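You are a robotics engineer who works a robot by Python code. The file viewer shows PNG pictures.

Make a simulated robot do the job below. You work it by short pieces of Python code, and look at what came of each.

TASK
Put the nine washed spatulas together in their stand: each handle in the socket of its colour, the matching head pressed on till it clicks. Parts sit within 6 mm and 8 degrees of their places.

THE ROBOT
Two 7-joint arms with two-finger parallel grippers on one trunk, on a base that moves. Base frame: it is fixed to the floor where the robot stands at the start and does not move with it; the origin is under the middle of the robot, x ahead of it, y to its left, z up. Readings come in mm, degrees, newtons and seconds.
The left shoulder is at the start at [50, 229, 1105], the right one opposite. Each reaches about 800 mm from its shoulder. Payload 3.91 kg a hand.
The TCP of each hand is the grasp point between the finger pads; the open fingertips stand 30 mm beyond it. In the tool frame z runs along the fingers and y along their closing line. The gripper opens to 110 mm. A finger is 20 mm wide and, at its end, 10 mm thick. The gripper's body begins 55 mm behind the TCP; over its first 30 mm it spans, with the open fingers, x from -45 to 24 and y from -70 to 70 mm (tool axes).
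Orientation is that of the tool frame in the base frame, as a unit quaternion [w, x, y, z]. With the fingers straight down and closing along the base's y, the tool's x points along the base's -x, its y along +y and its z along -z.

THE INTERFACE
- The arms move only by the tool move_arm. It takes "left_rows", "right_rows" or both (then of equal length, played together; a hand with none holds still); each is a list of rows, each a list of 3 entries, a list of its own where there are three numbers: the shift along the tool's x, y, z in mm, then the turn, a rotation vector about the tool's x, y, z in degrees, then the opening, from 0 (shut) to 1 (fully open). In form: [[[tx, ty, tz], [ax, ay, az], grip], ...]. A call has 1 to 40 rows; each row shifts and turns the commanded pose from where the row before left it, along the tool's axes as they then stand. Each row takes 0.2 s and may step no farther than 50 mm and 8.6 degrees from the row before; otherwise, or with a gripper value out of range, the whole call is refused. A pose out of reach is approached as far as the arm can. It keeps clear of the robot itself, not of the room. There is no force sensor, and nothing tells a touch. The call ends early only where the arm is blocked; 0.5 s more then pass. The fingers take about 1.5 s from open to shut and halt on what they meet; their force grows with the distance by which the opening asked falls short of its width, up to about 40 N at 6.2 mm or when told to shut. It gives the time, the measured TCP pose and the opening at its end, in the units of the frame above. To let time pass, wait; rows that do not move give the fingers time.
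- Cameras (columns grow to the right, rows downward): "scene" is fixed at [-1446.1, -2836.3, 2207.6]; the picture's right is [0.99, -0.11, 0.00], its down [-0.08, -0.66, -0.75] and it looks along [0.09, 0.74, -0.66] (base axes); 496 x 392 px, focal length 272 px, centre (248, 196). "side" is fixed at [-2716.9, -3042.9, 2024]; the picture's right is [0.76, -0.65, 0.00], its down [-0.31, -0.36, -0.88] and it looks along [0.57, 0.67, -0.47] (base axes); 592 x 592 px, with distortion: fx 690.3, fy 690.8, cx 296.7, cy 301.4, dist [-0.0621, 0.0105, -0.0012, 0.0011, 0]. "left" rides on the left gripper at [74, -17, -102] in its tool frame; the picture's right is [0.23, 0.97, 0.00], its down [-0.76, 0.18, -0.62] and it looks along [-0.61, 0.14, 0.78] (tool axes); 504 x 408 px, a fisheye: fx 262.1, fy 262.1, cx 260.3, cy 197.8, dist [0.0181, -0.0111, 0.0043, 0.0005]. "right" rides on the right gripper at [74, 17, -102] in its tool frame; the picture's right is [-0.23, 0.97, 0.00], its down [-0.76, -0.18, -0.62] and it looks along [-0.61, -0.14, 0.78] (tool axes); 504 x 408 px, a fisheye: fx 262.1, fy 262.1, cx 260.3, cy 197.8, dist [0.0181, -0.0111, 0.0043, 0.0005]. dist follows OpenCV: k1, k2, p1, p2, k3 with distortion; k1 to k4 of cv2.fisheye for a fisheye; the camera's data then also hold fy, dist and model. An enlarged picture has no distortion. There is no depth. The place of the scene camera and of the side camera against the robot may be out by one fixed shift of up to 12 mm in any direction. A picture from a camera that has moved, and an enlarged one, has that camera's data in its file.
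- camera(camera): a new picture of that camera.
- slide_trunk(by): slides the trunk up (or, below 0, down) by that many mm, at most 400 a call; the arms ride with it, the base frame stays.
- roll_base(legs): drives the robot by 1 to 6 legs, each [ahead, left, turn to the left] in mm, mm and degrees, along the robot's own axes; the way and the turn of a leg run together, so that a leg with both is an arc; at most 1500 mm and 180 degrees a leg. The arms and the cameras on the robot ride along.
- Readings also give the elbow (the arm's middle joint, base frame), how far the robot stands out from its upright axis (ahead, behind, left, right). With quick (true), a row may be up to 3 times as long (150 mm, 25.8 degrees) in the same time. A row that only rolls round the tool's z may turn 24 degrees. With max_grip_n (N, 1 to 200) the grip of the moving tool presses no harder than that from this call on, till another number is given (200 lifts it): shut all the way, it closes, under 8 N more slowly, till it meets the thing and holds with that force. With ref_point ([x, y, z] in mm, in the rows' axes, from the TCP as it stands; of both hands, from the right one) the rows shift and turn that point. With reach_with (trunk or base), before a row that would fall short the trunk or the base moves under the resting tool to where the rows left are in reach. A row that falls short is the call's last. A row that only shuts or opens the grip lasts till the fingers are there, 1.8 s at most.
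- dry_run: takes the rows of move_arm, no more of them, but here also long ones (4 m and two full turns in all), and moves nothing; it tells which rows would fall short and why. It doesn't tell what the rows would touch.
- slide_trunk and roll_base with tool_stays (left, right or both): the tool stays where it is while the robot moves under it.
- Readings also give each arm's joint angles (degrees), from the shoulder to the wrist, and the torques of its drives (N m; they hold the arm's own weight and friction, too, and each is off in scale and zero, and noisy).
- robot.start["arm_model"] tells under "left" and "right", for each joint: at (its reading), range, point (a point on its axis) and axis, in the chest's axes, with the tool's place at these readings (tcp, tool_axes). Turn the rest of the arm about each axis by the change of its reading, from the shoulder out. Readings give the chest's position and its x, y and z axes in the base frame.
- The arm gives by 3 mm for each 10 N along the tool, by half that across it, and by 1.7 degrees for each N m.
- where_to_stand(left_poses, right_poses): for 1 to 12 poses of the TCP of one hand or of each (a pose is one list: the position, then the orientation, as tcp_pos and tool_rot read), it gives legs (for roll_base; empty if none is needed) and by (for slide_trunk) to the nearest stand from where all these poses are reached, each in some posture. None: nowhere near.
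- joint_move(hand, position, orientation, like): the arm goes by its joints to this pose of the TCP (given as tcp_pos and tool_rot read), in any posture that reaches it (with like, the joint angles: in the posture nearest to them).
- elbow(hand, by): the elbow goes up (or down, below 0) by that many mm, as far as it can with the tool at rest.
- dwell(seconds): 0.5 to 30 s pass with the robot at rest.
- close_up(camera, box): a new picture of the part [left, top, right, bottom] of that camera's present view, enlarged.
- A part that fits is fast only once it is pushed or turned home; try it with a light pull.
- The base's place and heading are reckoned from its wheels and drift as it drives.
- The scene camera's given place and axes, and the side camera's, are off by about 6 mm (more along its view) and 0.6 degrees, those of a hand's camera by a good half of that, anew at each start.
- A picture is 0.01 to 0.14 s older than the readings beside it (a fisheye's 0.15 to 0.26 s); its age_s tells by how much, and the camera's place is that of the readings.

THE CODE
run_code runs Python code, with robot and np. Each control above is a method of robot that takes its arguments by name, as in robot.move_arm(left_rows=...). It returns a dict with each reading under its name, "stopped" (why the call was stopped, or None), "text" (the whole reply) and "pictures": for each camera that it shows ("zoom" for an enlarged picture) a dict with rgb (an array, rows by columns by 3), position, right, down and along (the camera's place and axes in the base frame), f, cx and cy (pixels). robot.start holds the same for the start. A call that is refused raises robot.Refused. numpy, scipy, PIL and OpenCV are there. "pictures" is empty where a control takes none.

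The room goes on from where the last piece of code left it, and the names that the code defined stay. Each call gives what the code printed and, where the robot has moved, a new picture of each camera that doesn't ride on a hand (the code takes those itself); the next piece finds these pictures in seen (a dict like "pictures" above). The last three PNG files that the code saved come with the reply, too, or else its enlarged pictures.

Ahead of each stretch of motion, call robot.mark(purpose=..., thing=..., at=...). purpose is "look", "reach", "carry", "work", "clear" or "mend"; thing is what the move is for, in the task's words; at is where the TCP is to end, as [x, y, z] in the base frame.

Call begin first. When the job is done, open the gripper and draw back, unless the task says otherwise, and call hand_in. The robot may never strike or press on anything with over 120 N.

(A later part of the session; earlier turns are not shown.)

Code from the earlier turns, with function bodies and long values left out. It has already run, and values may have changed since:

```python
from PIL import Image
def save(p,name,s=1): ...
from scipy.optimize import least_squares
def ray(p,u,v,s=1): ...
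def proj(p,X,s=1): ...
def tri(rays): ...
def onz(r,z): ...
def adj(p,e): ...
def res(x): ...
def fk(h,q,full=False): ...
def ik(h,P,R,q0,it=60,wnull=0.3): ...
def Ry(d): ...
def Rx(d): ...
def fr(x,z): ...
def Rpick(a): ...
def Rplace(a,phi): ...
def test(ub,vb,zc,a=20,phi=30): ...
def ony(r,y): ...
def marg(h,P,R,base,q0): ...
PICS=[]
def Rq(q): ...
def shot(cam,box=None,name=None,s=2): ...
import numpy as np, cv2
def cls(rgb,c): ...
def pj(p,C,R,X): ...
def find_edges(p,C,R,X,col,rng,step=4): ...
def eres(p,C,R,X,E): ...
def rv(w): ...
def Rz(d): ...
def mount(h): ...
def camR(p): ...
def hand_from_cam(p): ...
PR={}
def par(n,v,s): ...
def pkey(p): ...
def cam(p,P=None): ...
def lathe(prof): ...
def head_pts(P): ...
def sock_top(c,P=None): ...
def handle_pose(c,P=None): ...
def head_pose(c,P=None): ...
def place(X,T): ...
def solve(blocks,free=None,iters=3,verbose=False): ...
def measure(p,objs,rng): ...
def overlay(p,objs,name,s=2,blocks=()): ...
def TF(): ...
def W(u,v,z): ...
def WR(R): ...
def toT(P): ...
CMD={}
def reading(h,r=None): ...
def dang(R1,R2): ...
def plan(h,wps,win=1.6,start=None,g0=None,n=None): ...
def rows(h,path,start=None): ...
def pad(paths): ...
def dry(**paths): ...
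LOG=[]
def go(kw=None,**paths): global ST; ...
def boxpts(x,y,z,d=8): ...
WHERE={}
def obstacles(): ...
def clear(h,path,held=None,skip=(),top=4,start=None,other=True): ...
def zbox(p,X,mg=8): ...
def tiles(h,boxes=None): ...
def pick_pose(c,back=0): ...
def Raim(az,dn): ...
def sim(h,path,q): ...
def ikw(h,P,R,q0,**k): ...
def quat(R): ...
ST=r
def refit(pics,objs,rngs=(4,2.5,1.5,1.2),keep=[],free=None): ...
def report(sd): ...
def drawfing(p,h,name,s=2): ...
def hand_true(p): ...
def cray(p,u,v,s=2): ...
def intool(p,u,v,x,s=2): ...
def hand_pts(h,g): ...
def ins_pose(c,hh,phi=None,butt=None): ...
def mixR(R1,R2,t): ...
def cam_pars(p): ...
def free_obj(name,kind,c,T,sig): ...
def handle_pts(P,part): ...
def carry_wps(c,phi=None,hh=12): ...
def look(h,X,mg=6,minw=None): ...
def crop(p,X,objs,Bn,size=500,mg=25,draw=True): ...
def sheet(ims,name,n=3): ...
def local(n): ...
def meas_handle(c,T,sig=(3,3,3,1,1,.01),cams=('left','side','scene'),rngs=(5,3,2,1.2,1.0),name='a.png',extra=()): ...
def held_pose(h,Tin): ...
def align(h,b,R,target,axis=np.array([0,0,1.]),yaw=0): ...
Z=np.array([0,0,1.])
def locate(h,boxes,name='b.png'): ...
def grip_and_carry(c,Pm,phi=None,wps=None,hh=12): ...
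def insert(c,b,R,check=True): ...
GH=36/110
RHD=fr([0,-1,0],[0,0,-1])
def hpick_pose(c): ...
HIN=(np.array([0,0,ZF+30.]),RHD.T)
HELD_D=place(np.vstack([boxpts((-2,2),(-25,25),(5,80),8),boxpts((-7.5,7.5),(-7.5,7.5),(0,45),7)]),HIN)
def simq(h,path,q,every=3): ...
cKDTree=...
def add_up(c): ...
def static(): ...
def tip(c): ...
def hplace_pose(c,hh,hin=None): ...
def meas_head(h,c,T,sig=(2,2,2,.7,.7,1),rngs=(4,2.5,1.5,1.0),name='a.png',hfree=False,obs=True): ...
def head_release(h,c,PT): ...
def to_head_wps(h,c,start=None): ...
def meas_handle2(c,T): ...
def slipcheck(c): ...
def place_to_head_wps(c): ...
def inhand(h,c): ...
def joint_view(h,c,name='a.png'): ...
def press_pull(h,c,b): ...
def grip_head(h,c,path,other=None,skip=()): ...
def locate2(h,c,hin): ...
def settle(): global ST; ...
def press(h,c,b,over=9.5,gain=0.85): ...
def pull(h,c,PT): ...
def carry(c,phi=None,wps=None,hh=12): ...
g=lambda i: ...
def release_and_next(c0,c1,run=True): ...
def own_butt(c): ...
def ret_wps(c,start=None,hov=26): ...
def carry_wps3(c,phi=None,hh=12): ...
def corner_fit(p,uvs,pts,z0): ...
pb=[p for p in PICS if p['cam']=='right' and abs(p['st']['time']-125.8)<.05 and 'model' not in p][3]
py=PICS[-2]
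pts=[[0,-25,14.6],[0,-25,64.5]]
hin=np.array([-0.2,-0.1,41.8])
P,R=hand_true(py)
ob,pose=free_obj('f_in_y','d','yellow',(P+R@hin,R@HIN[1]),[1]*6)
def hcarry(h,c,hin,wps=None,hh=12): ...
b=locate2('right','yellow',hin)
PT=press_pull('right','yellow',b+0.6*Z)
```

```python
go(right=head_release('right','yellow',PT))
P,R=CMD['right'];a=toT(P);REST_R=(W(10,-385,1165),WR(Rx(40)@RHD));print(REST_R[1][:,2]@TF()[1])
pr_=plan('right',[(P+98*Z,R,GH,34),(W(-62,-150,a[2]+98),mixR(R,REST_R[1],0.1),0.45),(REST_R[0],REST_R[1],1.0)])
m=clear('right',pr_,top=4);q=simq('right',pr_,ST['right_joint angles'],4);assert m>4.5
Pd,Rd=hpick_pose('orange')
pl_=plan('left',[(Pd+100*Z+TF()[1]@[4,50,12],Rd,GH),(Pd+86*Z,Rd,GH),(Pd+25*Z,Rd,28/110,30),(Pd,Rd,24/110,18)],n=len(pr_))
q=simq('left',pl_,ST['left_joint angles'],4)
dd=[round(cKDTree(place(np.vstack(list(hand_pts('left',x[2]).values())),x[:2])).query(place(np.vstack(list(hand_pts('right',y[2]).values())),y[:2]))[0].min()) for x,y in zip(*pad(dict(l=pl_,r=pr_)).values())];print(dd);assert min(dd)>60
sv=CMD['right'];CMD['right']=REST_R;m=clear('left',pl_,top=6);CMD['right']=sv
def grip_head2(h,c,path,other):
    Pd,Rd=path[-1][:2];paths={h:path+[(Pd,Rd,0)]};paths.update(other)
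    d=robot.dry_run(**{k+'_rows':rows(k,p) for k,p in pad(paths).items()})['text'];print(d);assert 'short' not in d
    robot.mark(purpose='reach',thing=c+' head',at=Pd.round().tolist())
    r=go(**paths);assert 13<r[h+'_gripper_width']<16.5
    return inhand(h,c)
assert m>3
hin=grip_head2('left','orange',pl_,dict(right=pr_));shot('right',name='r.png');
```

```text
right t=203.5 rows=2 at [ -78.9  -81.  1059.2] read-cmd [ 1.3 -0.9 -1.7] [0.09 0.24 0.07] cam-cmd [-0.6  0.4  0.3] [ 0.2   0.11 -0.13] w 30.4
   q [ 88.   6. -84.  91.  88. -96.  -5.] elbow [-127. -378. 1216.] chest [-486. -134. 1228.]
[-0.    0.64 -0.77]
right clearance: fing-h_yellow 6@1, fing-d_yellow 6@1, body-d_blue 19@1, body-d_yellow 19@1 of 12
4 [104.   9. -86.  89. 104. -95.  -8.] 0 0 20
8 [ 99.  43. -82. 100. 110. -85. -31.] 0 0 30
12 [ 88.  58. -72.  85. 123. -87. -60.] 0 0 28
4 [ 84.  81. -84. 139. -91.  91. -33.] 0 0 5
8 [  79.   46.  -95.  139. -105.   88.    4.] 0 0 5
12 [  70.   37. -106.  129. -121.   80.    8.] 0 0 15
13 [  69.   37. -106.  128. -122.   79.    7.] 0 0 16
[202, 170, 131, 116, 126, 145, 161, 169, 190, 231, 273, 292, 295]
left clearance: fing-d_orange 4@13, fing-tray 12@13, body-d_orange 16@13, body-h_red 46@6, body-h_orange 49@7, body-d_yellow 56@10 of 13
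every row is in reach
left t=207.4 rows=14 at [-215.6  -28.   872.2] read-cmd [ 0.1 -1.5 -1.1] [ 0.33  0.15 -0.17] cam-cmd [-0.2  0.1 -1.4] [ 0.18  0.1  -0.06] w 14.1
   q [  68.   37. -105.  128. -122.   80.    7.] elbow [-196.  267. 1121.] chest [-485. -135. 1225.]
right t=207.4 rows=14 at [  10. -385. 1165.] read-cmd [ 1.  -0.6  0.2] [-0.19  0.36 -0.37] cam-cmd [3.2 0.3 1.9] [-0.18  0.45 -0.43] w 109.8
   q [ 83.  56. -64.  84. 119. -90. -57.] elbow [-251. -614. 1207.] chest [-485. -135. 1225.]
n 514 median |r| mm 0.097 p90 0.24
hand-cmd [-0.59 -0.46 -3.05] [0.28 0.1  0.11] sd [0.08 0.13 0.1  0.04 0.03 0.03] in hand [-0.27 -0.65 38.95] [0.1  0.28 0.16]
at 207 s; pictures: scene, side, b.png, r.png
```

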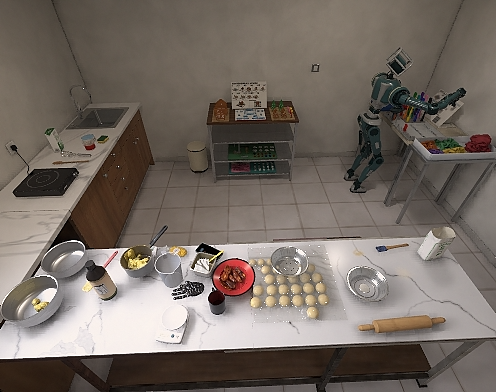

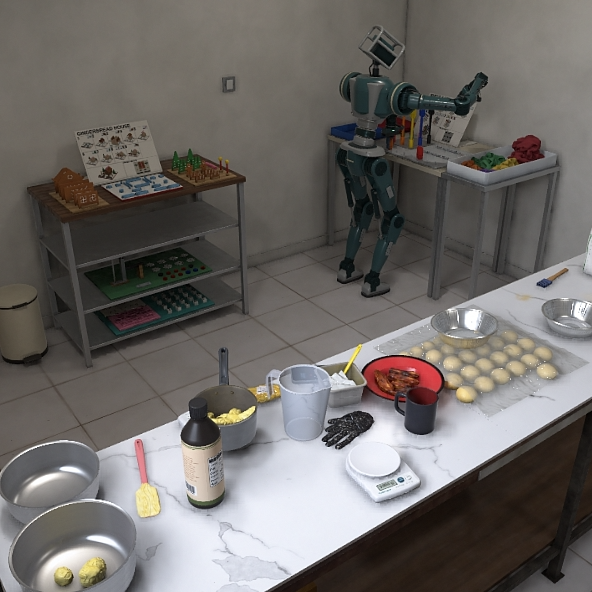

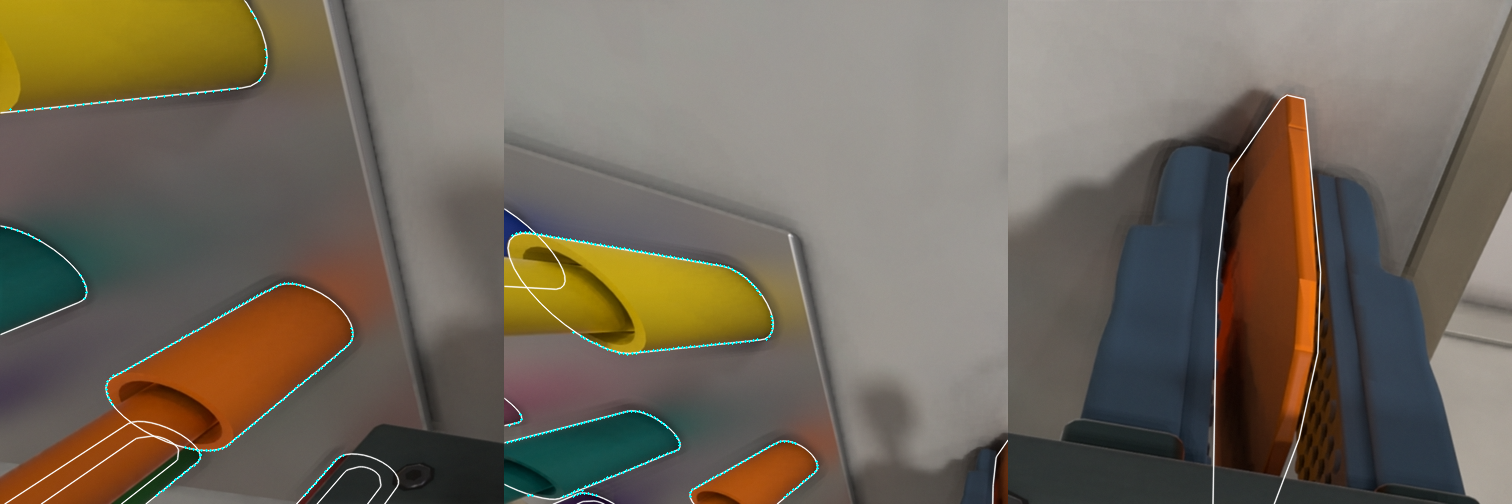

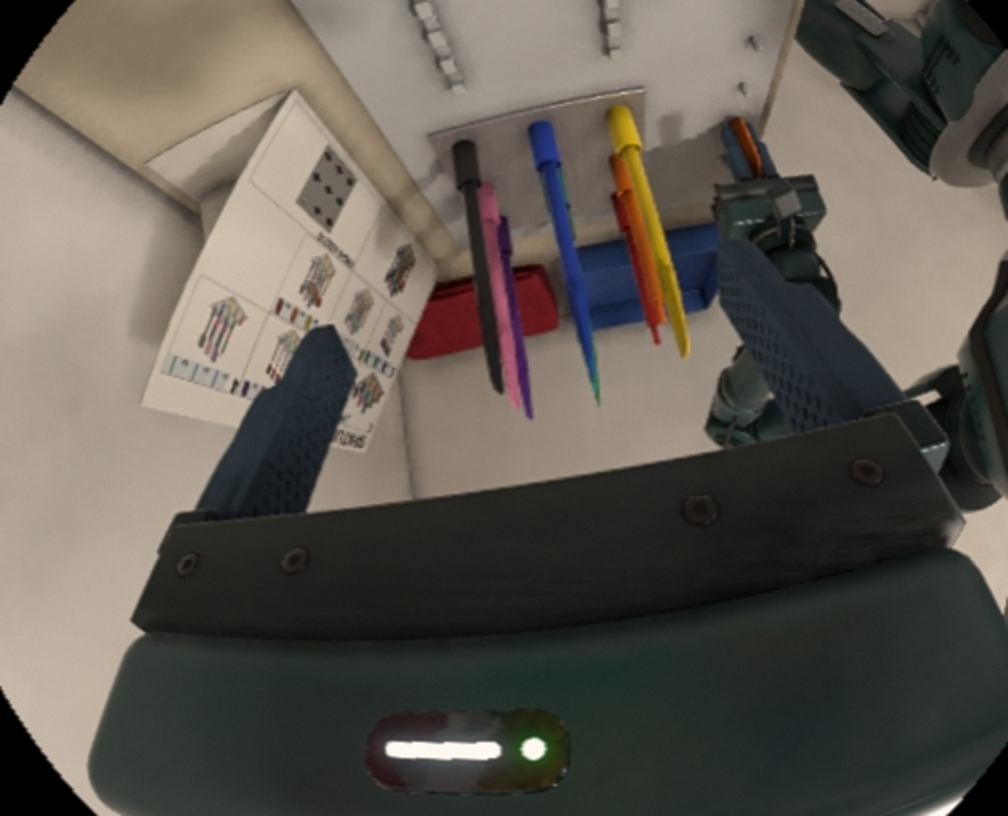

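```python
hin=np.array([-0.4,0.2,39.2])
P0,R0=CMD['left'];Ph,Rh=hplace_pose('orange',12,hin)
r=hcarry('left','orange',hin,wps=[(P0+42*Z,R0,0,22),(W(-170,-18,1075),Rh,0),(Ph+16*Z-TF()[1]@[42,5,0],Rh,0),(Ph,Rh,0,22)])
settle();print((reading('left')[0]-CMD['left'][0])@TF()[1]);b=locate2('left','orange',hin)
```

```text
left clearance: held-h_orange 8@10, held-tray 14@1, fing-h_orange 20@10, body-d_yellow 21@5, fing-tray 26@1, held-d_yellow 28@9 of 11
every row is in reach
left t=210.0 rows=12 at [ -80.    -0.4 1092.8] read-cmd [-0.8 -2.8 -0.1] [ 0.25  0.07 -0.25] cam-cmd [ 0.2 -3.1  0.3] [ 0.16 -0.01 -0.06] w 14.1
   q [ 92.  39. -81. 112. -85.  99. -17.] elbow [-184.  274. 1235.] chest [-487. -135. 1227.]
[-1.02 -2.65 -0.11]
n 933 median |r| mm 0.172 p90 0.71
hand-cmd [-1.44 -2.75 -1.03] [ 0.37 -0.11  0.04] sd [0.25 0.25 0.1 ] tip [  0.04  -0.22 155.  ] head-tip [-1.4  -2.27 10.29]
at 211 s; pictures: scene, side, a.png
```

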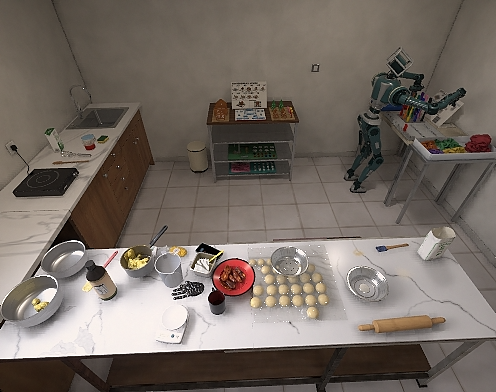

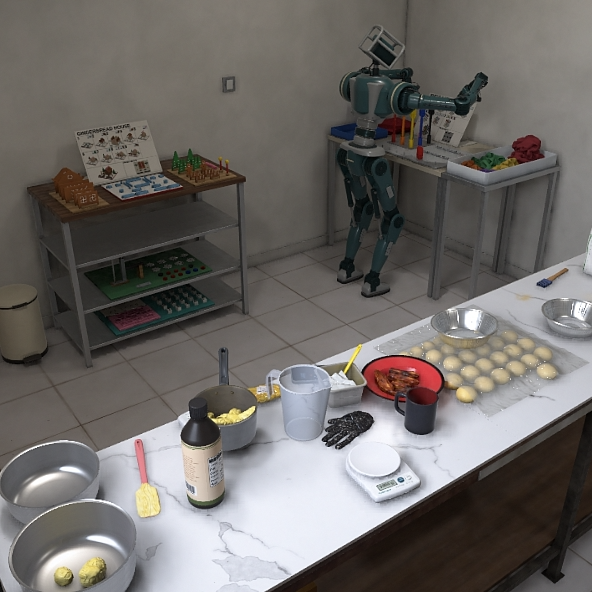

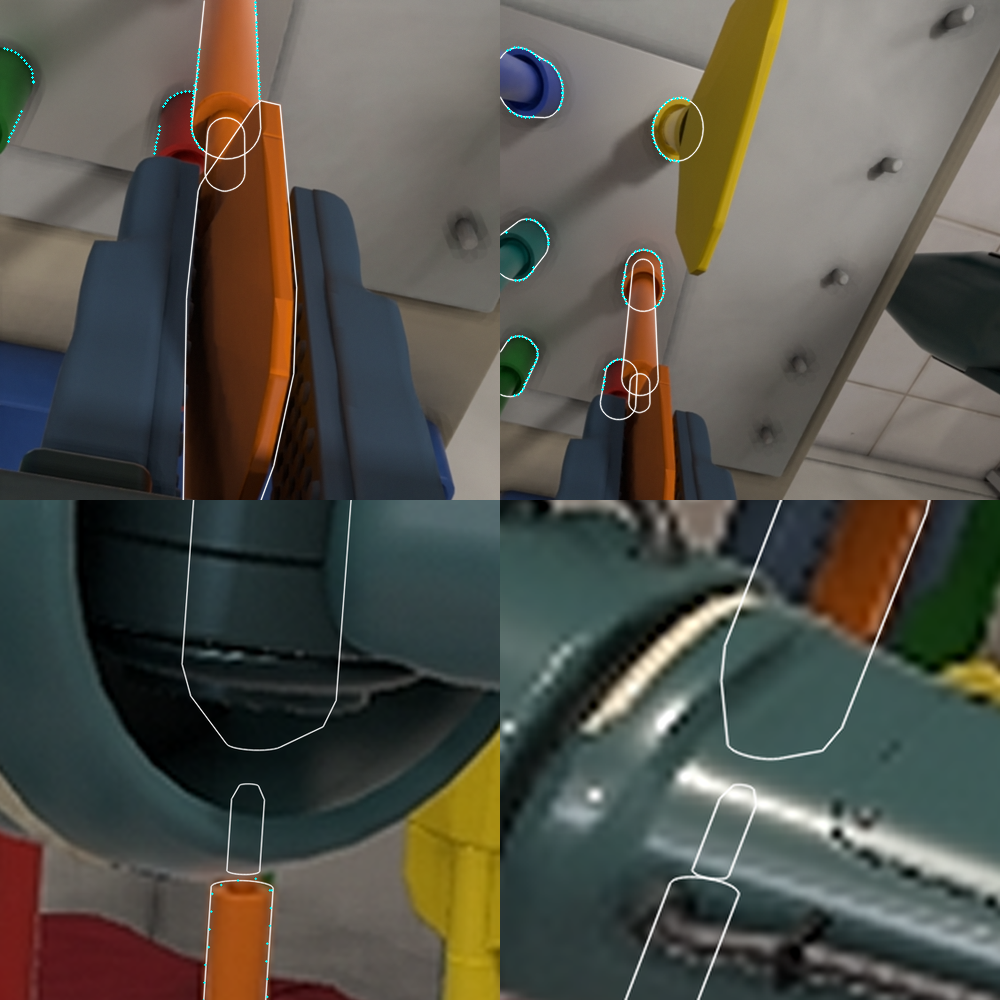

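```python
def joint_view(h,c,name='a.png'):
    t=tip(c);X=np.array([t-45*Z,t+15*Z])
    ps=[look('side',X),shot(h,[215,115,305,205]),look('right',X,minw=60)]
    ims=[crop(ps[0],X,[],(),mg=10,draw=False),np.asarray(ps[1]['rgb'],np.uint8)[:500,:500],crop(ps[2],X,[],(),mg=10,draw=False)]
    ims=[(255*(i/255.)**0.7).astype('uint8') for i in ims]
    if name: sheet(ims,name)
    return ims
PR['up_orange'][2]=0
PT=press_pull('left','orange',b+0.3*Z)
```

```text
left t=212.3 rows=8 at [ -78.8    1.5 1046.9] read-cmd [-0.8 -2.5  9.9] [-0.1  -0.4  -0.33] cam-cmd [-0.4 -2.1  8.8] [ 0.01 -0.39 -0.01] w 14.1
   q [ 88.  40. -83. 113. -90.  95. -18.] elbow [-188.  280. 1216.] chest [-488. -136. 1226.]
give 9.3 hand z 1056.3 [3.68, 0.3, -0.39, -0.39, -0.21, -0.22, -0.03]
left t=213.2 rows=3 at [ -78.8    1.5 1061.9] read-cmd [ 0.6 -0.2  0.4] [ 0.08 -0.08 -0.09] cam-cmd [ 0.1 -0.7 -0. ] [ 0.08  0.01 -0.02] w 14.1
   q [ 90.  40. -84. 113. -88.  95. -18.] elbow [-185.  282. 1225.] chest [-486. -136. 1225.]
[11.82, -0.4, 5.95, -0.35, 0.05, 0.1, 0.05]
at 213 s; pictures: scene, side, a.png
```

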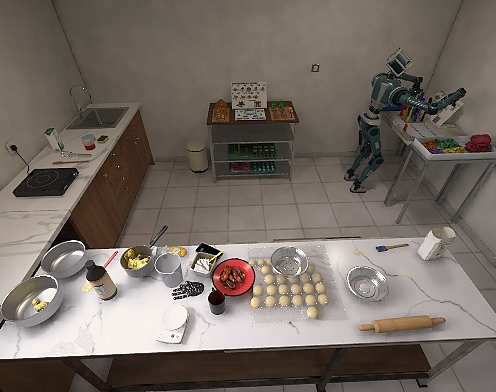

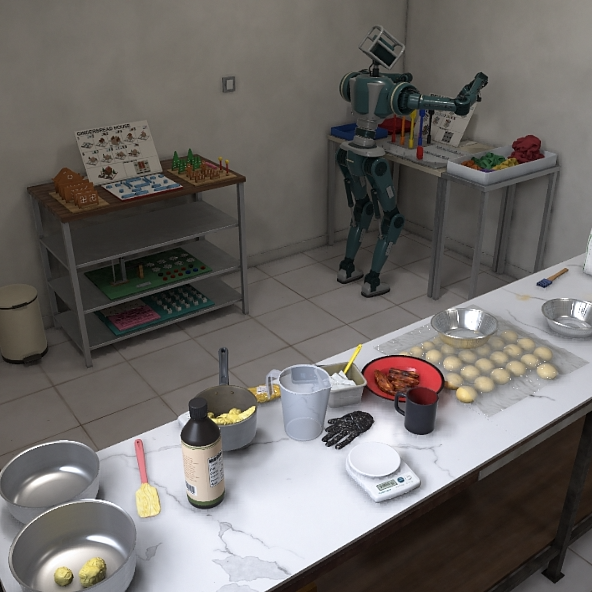

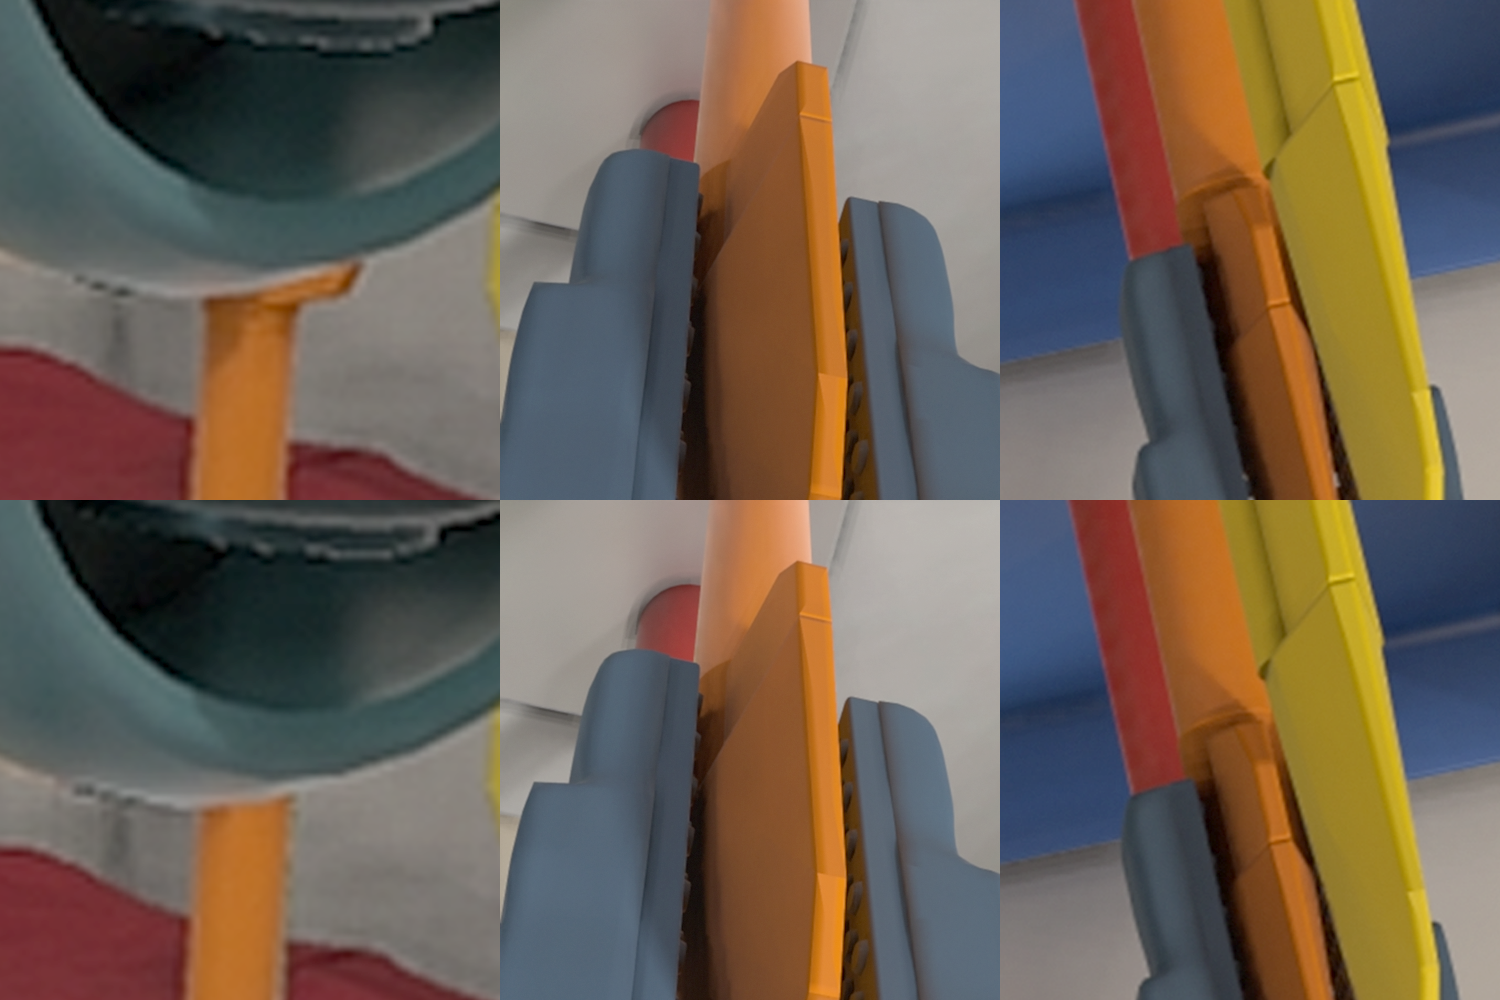

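```python
go(left=head_release('left','orange',PT))
def arm_pts(h,q):
    C=np.array(ST['chest position']);Bm=np.array(ST['chest axes']);p,r,pts,axs=fk(h,q,True)
    pts=pts@Bm+C;axs=axs@Bm;S,E,Wr=pts[1],pts[3],pts[5];out=[]
    def cyl(a,b,rad):
        z=(b-a)/np.linalg.norm(b-a);x=np.cross(z,[.3,.5,.8]);x/=np.linalg.norm(x);L=np.linalg.norm(b-a)
        return place(lathe([(rad,s) for s in np.linspace(0,L,int(L/10)+2)]+[(rad/2,0),(rad/2,L)]),(a,fr(x,z)))
    return np.vstack([cyl(S,E,47),cyl(E,Wr,42),cyl(E-axs[3]*58,E+axs[3]*58,50),cyl(Wr-axs[5]*55,Wr+axs[5]*55,48)]),toT(E)
def arm_clear(h,q):
    X,E=arm_pts(h,q);X=toT(X);ob={k:v for k,v in obstacles().items() if k[:2] in('d_','h_') and WHERE.get(k)=='stand'}
    d={k:np.linalg.norm(np.maximum(np.maximum(v[0]-X,X-v[1]),0),axis=1).min() for k,v in ob.items()};k=min(d,key=d.get);return round(d[k]),k,E.round()
Pd,Rd=hpick_pose('red')
for dz in(0,86):
    print('dz',dz)
    for j1 in(55,65,75,85,95,105,115):
        q,e,er,el,mg=ikw('left',Pd+dz*Z,Rd,[j1,-13,-106-(j1-72),90,-110+(j1-72)*0.5,80,15],it=30,wnull=0);print(q.round(),round(e),round(mg),arm_clear('left',q))
print([(round(l[1],1),np.round(l[5]['left_joint angles']).tolist(),toT(l[5]['left_elbow']).round().tolist()) for l in LOG if l[0]=='left' and l[2][0][2]<900])
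```

```text
left t=213.9 rows=2 at [ -78.8    1.5 1055.9] read-cmd [ 0.3 -0.7  1.2] [ 0.08 -0.08 -0.09] cam-cmd [-0.2 -1.2 -1.4] [ 0.11 -0.03 -0.01] w 30.7
   q [ 89.  40. -85. 113. -89.  95. -18.] elbow [-188.  277. 1221.] chest [-486. -136. 1225.]
dz 0
[  60.  -13.  -96.   86. -119.   89.   11.] 0 10 (19, 'd_orange', array([-178.,    5., 1076.]))
[  66.  -14. -101.   86. -113.   84.   13.] 0 9 (24, 'd_orange', array([-165.,    1., 1103.]))
[  72.  -15. -106.   86. -107.   78.   15.] 0 8 (24, 'd_orange', array([-157.,   -6., 1131.]))
[  78.  -17. -111.   86. -101.   72.   17.] 0 6 (20, 'd_orange', array([-152.,  -15., 1158.]))
[  84.  -19. -116.   86.  -95.   66.   18.] 0 4 (30, 'd_orange', array([-152.,  -26., 1185.]))
[  89.  -22. -120.   86.  -89.   60.   18.] 0 1 (54, 'd_yellow', array([-155.,  -38., 1210.]))
[  92.  -23. -122.   86.  -86.   58.   18.] 2 0 (65, 'd_yellow', array([-157.,  -44., 1222.]))
dz 86
[  67.  -14.  -87.   92. -112.   99.   14.] 0 9 (22, 'd_orange', array([-162.,    1., 1111.]))
[  74.  -14.  -92.   92. -106.   92.   16.] 0 9 (22, 'd_orange', array([-151.,    1., 1142.]))
[ 81. -14. -97.  92. -99.  86.  18.] 0 9 (18, 'd_orange', array([-144.,   -2., 1174.]))
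[  87.  -15. -102.   92.  -93.   79.   18.] 0 8 (48, 'd_orange', array([-142.,   -7., 1207.]))
[  94.  -17. -106.   92.  -87.   72.   18.] 0 6 (80, 'd_yellow', array([-145.,  -15., 1238.]))
[ 100.  -19. -111.   92.  -81.   66.   18.] 0 4 (108, 'd_yellow', array([-151.,  -24., 1268.]))
[ 106.  -21. -115.   92.  -74.   60.   16.] 0 2 (127, 'd_yellow', array([-162.,  -36., 1295.]))
[(53.4, [67.0, 23.0, -103.0, 122.0, -120.0, 83.0, 13.0], [-165.0, 197.0, 1106.0]), (65.5, [72.0, -3.0, -106.0, 100.0, -110.0, 80.0, 17.0], [-148.0, 55.0, 1123.0]), (77.1, [65.0, 52.0, -103.0, 133.0, -124.0, 78.0, -4.0], [-251.0, 326.0, 1137.0]), (137.4, [64.0, 67.0, -102.0, 134.0, -124.0, 72.0, -17.0], [-312.0, 374.0, 1163.0]), (149.2, [74.0, 8.0, -109.0, 112.0, -113.0, 76.0, 19.0], [-142.0, 122.0, 1140.0]), (207.4, [68.0, 37.0, -105.0, 128.0, -122.0, 80.0, 7.0], [-196.0, 267.0, 1121.0])]
at 214 s; pictures: scene, side
```

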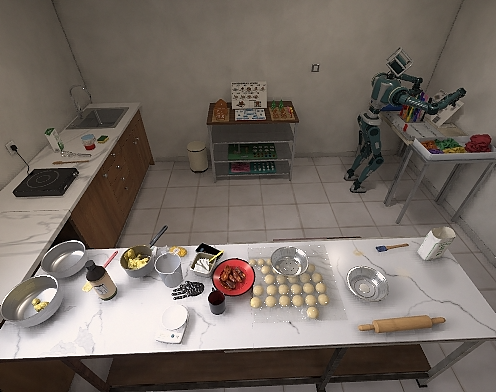

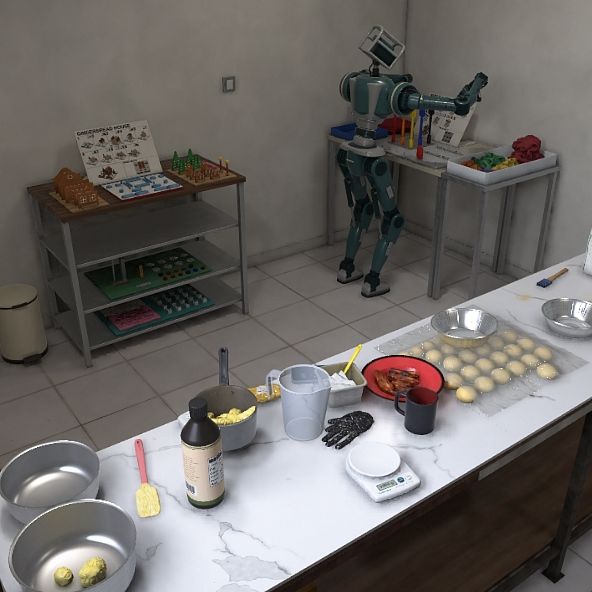

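```python
def draw_arm(p,h,name,s=2):
    X,E=arm_pts(h,ST[h+'_joint angles']);im=overlay(p,[],None,s);C,R=cam(p);uv,z=pj(p,C,R,X)
    for e in uv[z>20]: cv2.circle(im,tuple(int(x) for x in (e+.5)*s-.5),1,(255,255,0),-1)
    Image.fromarray(im).save(name);print(h,E,toT(ST[h+'_elbow']).round())
draw_arm(shot('side',[385,60,495,140]),'right','a.png')
draw_arm(shot('scene',[385,60,468,126]),'right','b.png')
draw_arm(shot('right',[290,130,440,250]),'left','c.png')
path=plan('left',to_head_wps('left','red'));q=np.array(ST['left_joint angles'])
for k,(P,R,g) in enumerate(path):
    q,e,er,el,mg=ikw('left',P,R,q,it=14,wnull=0.03);print(k+1,toT(P).round(),q.round(),arm_clear('left',q))
```

```text
right [-249.75 -612.9  1211.28] [-250. -614. 1211.]
right [-249.75 -612.9  1211.28] [-250. -614. 1211.]
left [-186.03  278.31 1222.28] [-188.  277. 1221.]
1 [ -79.    2. 1066.] [ 90.  41. -85. 113. -87.  95. -17.] (109, 'd_orange', array([-188.,  280., 1229.]))
2 [ -79.    2. 1095.] [ 94.  40. -83. 112. -84.  97. -18.] (138, 'd_orange', array([-187.,  279., 1244.]))
3 [ -79.    2. 1128.] [ 98.  40. -82. 111. -80. 100. -18.] (168, 'd_orange', array([-187.,  276., 1262.]))
4 [ -84.  -10. 1149.] [101.  38. -81. 110. -77. 101. -16.] (186, 'd_orange', array([-183.,  267., 1276.]))
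5 [ -99.  -42. 1152.] [102.  33. -82. 110. -75. 100. -10.] (186, 'd_orange', array([-171.,  245., 1285.]))
6 [-114.  -75. 1141.] [102.  28. -84. 111. -75.  97.  -5.] (177, 'd_orange', array([-159.,  219., 1288.]))
7 [-129. -106. 1119.] [101.  23. -86. 112. -77.  94.   0.] (161, 'd_yellow', array([-148.,  194., 1284.]))
8 [-142. -136. 1096.] [100.  17. -89. 111. -79.  91.   5.] (142, 'd_yellow', array([-138.,  165., 1279.]))
9 [-156. -165. 1073.] [ 99.  11. -91. 110. -82.  88.   9.] (130, 'd_yellow', array([-131.,  134., 1272.]))
10 [-170. -195. 1050.] [ 97.   5. -93. 108. -84.  85.  12.] (111, 'd_orange', array([-127.,  101., 1263.]))
11 [-184. -225. 1027.] [ 95.  -1. -96. 104. -86.  83.  15.] (93, 'd_orange', array([-127.,   68., 1252.]))
12 [-198. -254. 1002.] [ 93.  -7. -98. 100. -88.  81.  17.] (79, 'd_orange', array([-131.,   35., 1239.]))
13 [-210. -280.  976.] [  90.  -13. -101.   95.  -91.   79.   18.] (62, 'd_orange', array([-137.,    6., 1223.]))
14 [-215. -292.  947.] [  87.  -16. -104.   92.  -93.   77.   18.] (46, 'd_orange', array([-143.,   -9., 1206.]))
15 [-216. -293.  919.] [  84.  -16. -107.   90.  -96.   75.   18.] (31, 'd_orange', array([-145.,  -12., 1189.]))
16 [-216. -293.  894.] [  81.  -17. -109.   88.  -98.   73.   17.] (20, 'd_orange', array([-148.,  -14., 1174.]))
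17 [-216. -293.  878.] [  79.  -17. -111.   87. -100.   72.   17.] (18, 'd_orange', array([-151.,  -15., 1163.]))
18 [-216. -293.  872.] [  78.  -17. -111.   86. -101.   72.   17.] (20, 'd_orange', array([-152.,  -15., 1158.]))
at 215 s; pictures: a.png, b.png, c.png
```

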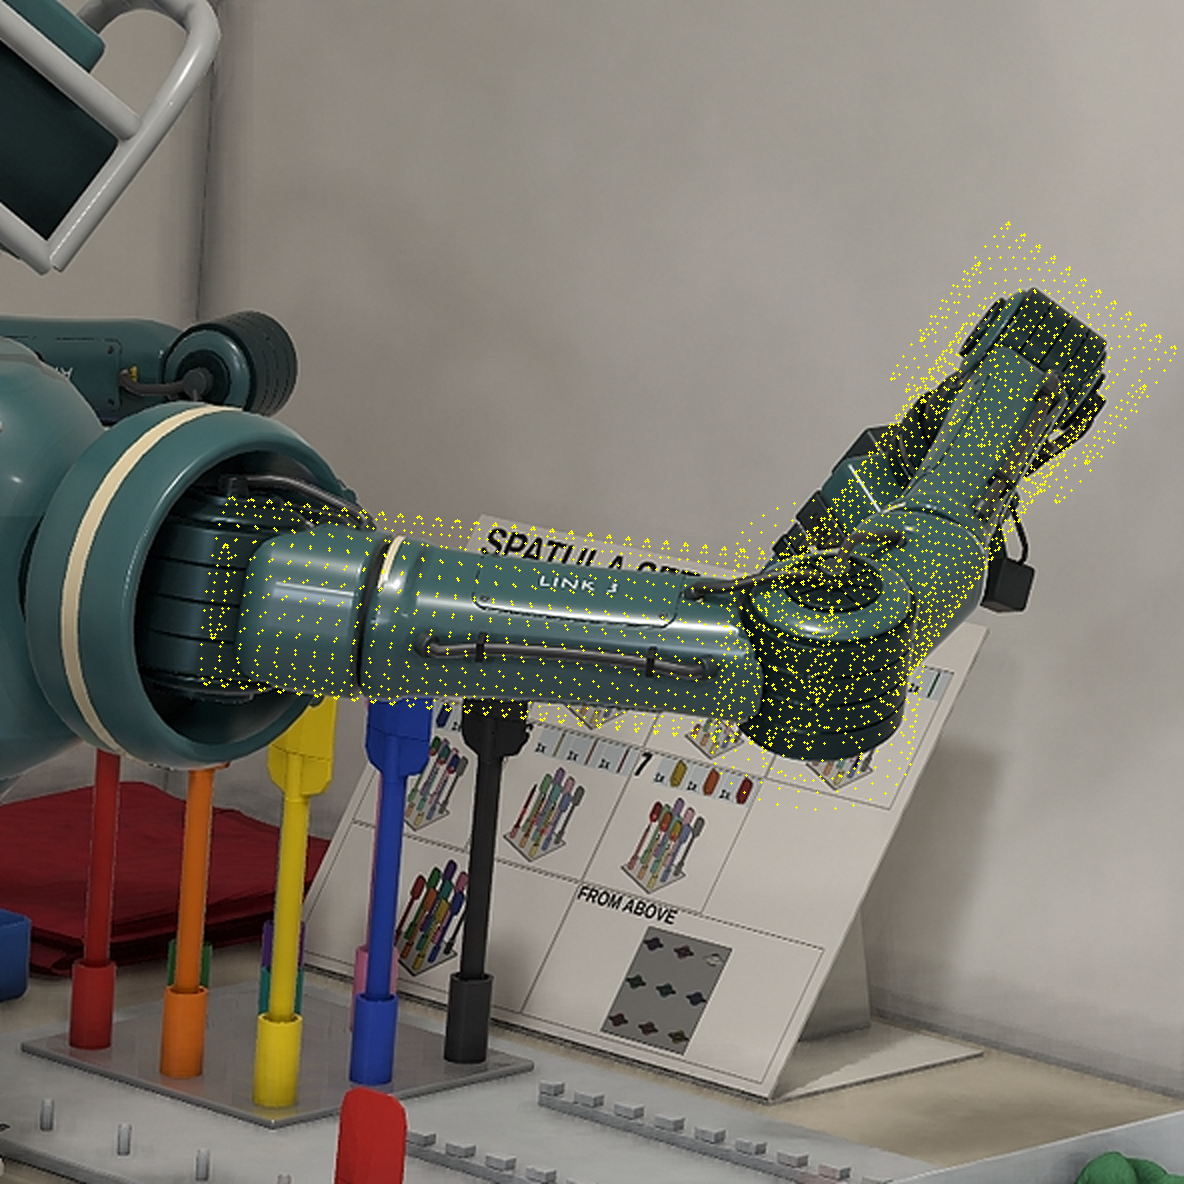

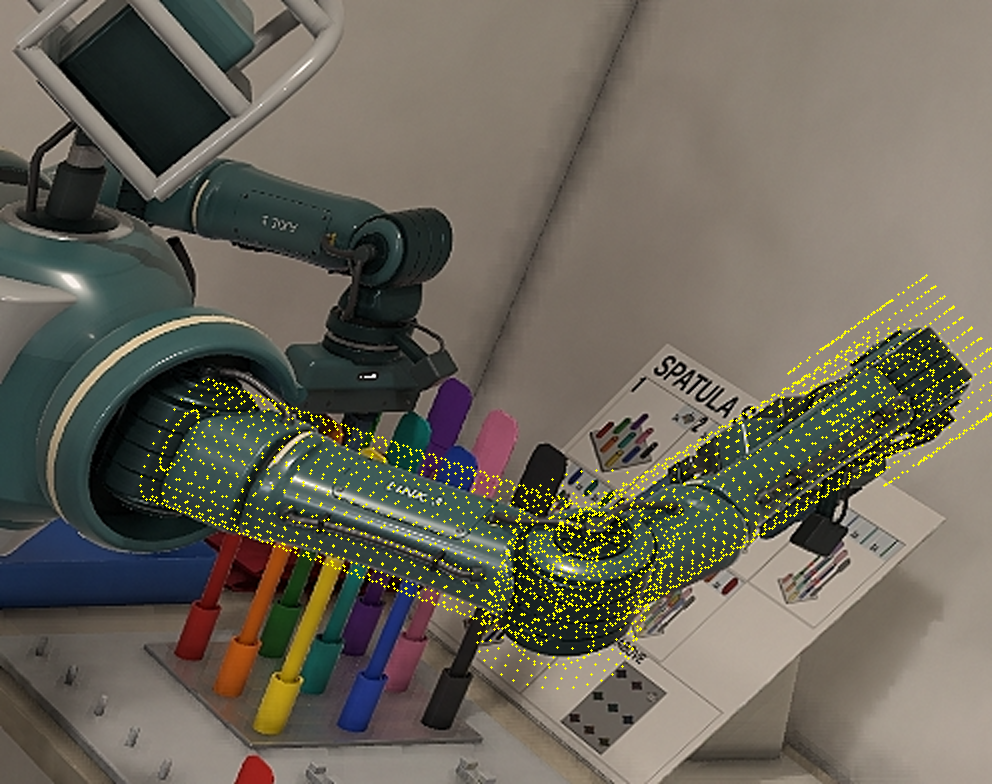

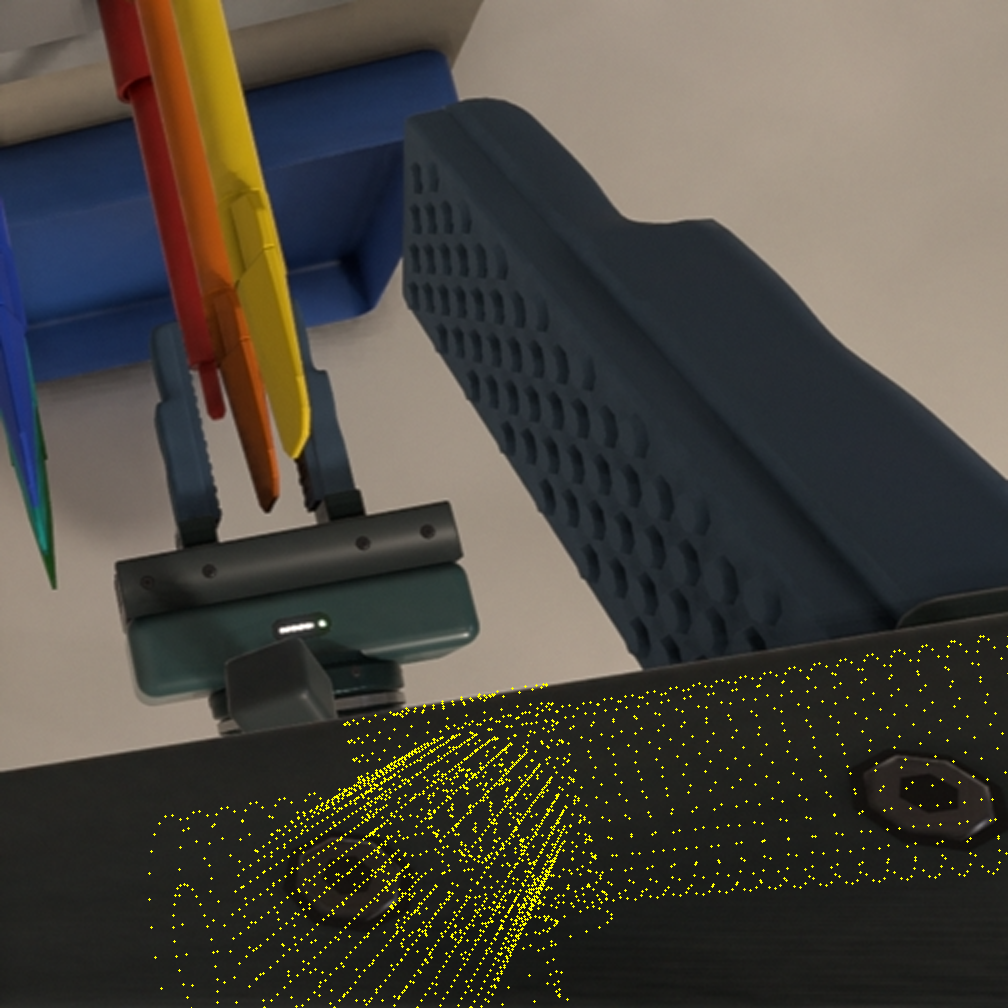

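```python
import inspect
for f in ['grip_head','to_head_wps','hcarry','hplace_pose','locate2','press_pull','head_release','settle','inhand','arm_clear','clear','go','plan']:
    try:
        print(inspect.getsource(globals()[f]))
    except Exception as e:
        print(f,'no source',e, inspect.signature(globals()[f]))
print(WHERE)
print(toT(CMD['left'][0]), ST['left_joint angles'])
```

```text
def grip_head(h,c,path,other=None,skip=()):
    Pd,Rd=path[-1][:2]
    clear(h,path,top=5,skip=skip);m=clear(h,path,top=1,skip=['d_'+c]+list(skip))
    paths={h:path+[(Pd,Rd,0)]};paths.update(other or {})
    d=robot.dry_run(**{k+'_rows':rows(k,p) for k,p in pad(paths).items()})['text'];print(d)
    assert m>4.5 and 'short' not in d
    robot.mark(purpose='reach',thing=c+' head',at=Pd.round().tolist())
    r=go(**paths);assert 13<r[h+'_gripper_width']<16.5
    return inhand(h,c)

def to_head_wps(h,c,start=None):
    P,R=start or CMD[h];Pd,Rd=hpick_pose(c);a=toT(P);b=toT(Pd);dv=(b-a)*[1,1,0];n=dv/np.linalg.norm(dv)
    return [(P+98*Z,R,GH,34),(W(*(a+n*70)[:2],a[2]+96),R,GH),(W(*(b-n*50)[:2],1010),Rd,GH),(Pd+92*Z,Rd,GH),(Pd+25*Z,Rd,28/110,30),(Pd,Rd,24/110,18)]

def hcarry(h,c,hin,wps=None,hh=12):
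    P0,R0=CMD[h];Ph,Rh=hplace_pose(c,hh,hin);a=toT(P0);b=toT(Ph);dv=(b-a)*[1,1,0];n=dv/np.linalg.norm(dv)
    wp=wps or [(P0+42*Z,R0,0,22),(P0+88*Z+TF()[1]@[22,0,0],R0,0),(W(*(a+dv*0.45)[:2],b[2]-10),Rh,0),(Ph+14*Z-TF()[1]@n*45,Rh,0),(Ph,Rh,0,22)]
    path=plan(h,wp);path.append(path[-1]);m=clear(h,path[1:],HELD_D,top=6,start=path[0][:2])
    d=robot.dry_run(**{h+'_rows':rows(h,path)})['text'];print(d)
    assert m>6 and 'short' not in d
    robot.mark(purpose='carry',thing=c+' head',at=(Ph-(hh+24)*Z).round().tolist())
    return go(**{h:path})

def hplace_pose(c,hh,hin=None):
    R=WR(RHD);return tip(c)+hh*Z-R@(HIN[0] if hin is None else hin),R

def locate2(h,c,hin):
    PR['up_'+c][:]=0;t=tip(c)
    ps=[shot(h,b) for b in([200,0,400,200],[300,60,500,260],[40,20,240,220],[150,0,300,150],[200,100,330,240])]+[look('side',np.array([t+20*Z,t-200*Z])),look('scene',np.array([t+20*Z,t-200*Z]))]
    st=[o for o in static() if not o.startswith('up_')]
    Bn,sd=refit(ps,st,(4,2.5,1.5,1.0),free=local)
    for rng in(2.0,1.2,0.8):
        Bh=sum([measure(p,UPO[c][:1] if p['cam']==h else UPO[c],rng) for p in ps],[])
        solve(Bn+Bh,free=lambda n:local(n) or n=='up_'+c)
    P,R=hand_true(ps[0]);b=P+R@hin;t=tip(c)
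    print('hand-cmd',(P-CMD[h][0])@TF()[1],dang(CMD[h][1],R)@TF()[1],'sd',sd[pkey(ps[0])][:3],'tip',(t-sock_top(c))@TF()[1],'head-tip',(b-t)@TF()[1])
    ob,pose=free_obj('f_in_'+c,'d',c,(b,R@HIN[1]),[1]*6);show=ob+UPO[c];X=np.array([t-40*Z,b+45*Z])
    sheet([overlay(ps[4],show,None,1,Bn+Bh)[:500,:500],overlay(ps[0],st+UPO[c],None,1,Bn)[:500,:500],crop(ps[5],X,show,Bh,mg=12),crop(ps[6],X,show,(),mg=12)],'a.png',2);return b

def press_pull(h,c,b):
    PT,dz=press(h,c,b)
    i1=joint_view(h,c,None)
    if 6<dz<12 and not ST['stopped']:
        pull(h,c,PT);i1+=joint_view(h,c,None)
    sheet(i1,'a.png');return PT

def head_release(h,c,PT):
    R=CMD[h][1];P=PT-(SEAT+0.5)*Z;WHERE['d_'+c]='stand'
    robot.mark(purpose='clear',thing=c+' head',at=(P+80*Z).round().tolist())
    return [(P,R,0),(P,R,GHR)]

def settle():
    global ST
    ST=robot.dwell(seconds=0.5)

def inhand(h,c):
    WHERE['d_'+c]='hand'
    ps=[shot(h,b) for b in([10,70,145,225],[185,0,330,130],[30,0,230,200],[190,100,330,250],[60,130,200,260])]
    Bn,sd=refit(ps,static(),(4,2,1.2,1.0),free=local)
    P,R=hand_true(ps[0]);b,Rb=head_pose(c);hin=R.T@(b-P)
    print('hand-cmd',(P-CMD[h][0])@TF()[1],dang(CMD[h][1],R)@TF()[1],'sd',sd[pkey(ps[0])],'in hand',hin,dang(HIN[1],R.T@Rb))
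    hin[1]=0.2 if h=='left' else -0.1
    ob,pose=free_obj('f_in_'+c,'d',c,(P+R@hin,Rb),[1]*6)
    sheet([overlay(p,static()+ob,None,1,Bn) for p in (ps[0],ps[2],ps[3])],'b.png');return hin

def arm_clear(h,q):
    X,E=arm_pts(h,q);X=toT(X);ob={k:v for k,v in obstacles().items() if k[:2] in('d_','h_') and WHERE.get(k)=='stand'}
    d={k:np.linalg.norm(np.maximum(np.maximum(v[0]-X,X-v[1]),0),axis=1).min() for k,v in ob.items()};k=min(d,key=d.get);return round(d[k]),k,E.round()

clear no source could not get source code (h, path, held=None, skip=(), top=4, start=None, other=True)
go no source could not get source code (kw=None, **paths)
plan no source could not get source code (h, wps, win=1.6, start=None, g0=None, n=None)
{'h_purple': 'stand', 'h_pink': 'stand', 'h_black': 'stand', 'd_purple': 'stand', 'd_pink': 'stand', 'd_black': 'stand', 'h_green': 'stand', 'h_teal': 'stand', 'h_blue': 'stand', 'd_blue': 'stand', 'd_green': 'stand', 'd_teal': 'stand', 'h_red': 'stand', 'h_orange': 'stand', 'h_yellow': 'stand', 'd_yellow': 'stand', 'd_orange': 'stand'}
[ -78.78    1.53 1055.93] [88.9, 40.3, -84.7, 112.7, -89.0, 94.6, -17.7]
at 215 s; pictures: none, as the robot has not moved
```

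```python
path=plan('left',to_head_wps('left','red'))
print(len(path))
for p in path: print(toT(p[0]).round(1), round(p[2]*110))
try:
    hin=grip_head('left','red',path)
except ValueError as e:
    print('inhand failed',e); hin=None
print(ST['left_gripper_width'], ST['stopped'], ST['left_joint angles'], arm_clear('left',ST['left_joint angles']))
```

```text
18
[ -78.8    1.5 1066.5] 31
[ -78.8    1.5 1095. ] 32
[ -78.8    1.5 1127.6] 34
[ -84.2  -10.1 1149.4] 36
[ -98.9  -41.8 1152. ] 36
[-114.5  -75.2 1140.5] 36
[-128.5 -105.5 1118.6] 36
[-142.5 -135.5 1095.7] 36
[-156.4 -165.5 1072.7] 36
[-170.4 -195.5 1049.8] 36
[-184.3 -225.5 1026.8] 36
[-197.7 -254.3 1002.4] 36
[-209.7 -280.1  975.5] 36
[-215.3 -292.3  947.5] 34
[-215.6 -292.9  918.8] 31
[-215.6 -292.9  894.1] 27
[-215.6 -292.9  877.7] 25
[-215.6 -292.9  872.2] 24
left clearance: fing-d_red 4@18, fing-d_yellow 5@7, fing-h_orange 6@1, fing-d_orange 6@1, fing-tray 12@18 of 18
left clearance: fing-d_yellow 5@7 of 18
every row is in reach
left t=219.7 rows=19 at [-215.6 -292.9  872.2] read-cmd [-0.3 -2.   0. ] [ 0.24 -0.09 -0.09] cam-cmd [-0.7 -1.3  0.1] [ 0.28 -0.03 -0.05] w 14.3
   q [  77.  -17. -109.   86. -102.   75.   16.] elbow [-152.  -14. 1145.] chest [-486. -134. 1219.]
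inhand failed need at least one array to concatenate
14.3 None [76.9, -16.7, -108.8, 85.9, -101.8, 74.6, 16.2] (21, 'd_orange', array([-153.,  -13., 1147.]))
at 220 s; pictures: scene, side, 722_zoom.png, 723_zoom.png, 724_zoom.png
```

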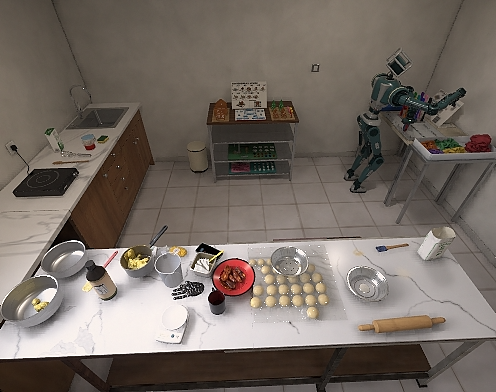

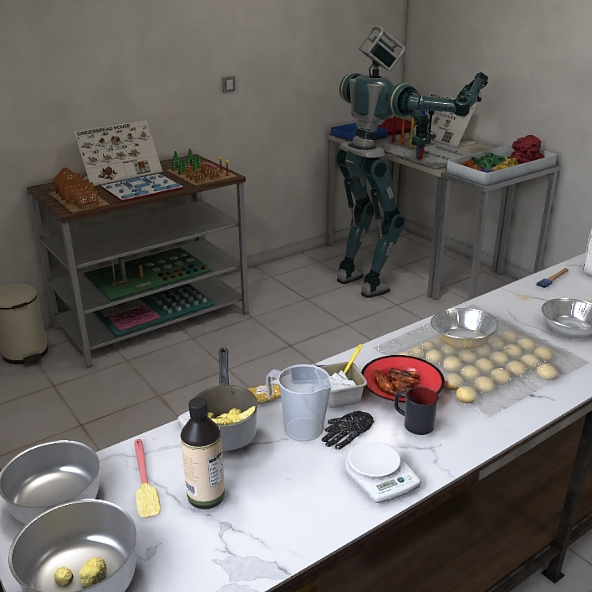

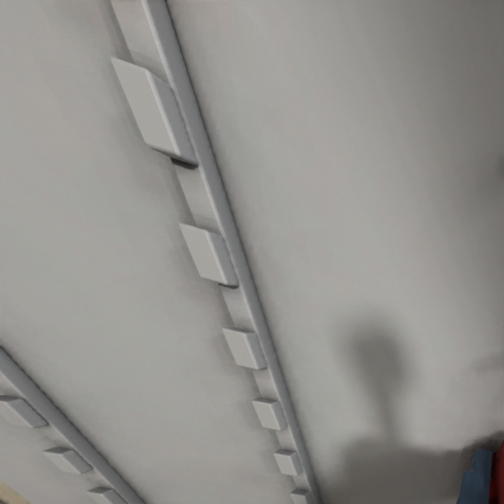

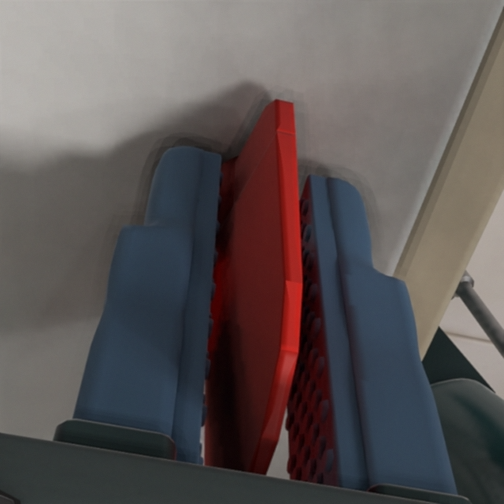

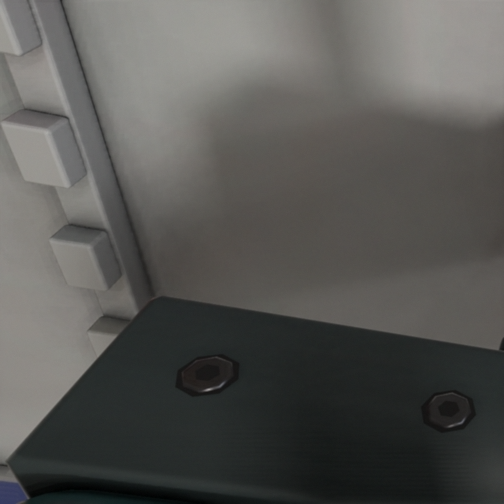

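```python
WHERE['d_red']='hand'
hin=np.array([-0.5,0.2,40.5])
p=shot('left',[190,100,330,250])
P,R=hand_true(p)
ob,pose=free_obj('f_in_red','d','red',(P+R@hin,R@HIN[1]),[1]*6)
b_,Rb_=head_pose('red'); print('from map',R.T@(b_-P), dang(HIN[1],R.T@Rb_))
sheet([overlay(p,ob,None,1)],'b.png')
P0,R0=CMD['left'];Ph,Rh=hplace_pose('red',12,hin);print(toT(Ph))
wps=[(P0+42*Z,R0,0,22),(W(-205,-255,985),Rh,0),(W(-175,-120,1085),Rh,0),(W(-130,50,1108),Rh,0),(Ph,Rh,0,22)]
path=plan('left',wps)
for p_ in path: print(toT(p_[0]).round(1))
m=clear('left',path[1:],HELD_D,top=6,start=path[0][:2])
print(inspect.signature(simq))
print(dry(left=path))
```

```text
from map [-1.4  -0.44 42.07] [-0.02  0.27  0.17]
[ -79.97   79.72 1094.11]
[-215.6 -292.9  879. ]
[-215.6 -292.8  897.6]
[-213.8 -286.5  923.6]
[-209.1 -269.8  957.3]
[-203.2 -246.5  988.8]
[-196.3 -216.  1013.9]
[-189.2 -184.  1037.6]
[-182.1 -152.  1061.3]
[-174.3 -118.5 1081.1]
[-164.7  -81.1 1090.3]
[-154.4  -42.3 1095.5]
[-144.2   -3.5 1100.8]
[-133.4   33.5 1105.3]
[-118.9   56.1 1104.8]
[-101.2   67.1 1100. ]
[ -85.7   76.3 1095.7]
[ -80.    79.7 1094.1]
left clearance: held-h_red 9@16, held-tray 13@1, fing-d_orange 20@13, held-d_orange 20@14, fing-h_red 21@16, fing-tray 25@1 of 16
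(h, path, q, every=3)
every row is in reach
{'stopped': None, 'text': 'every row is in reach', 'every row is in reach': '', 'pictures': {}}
at 220 s; pictures: scene, side, b.png
```

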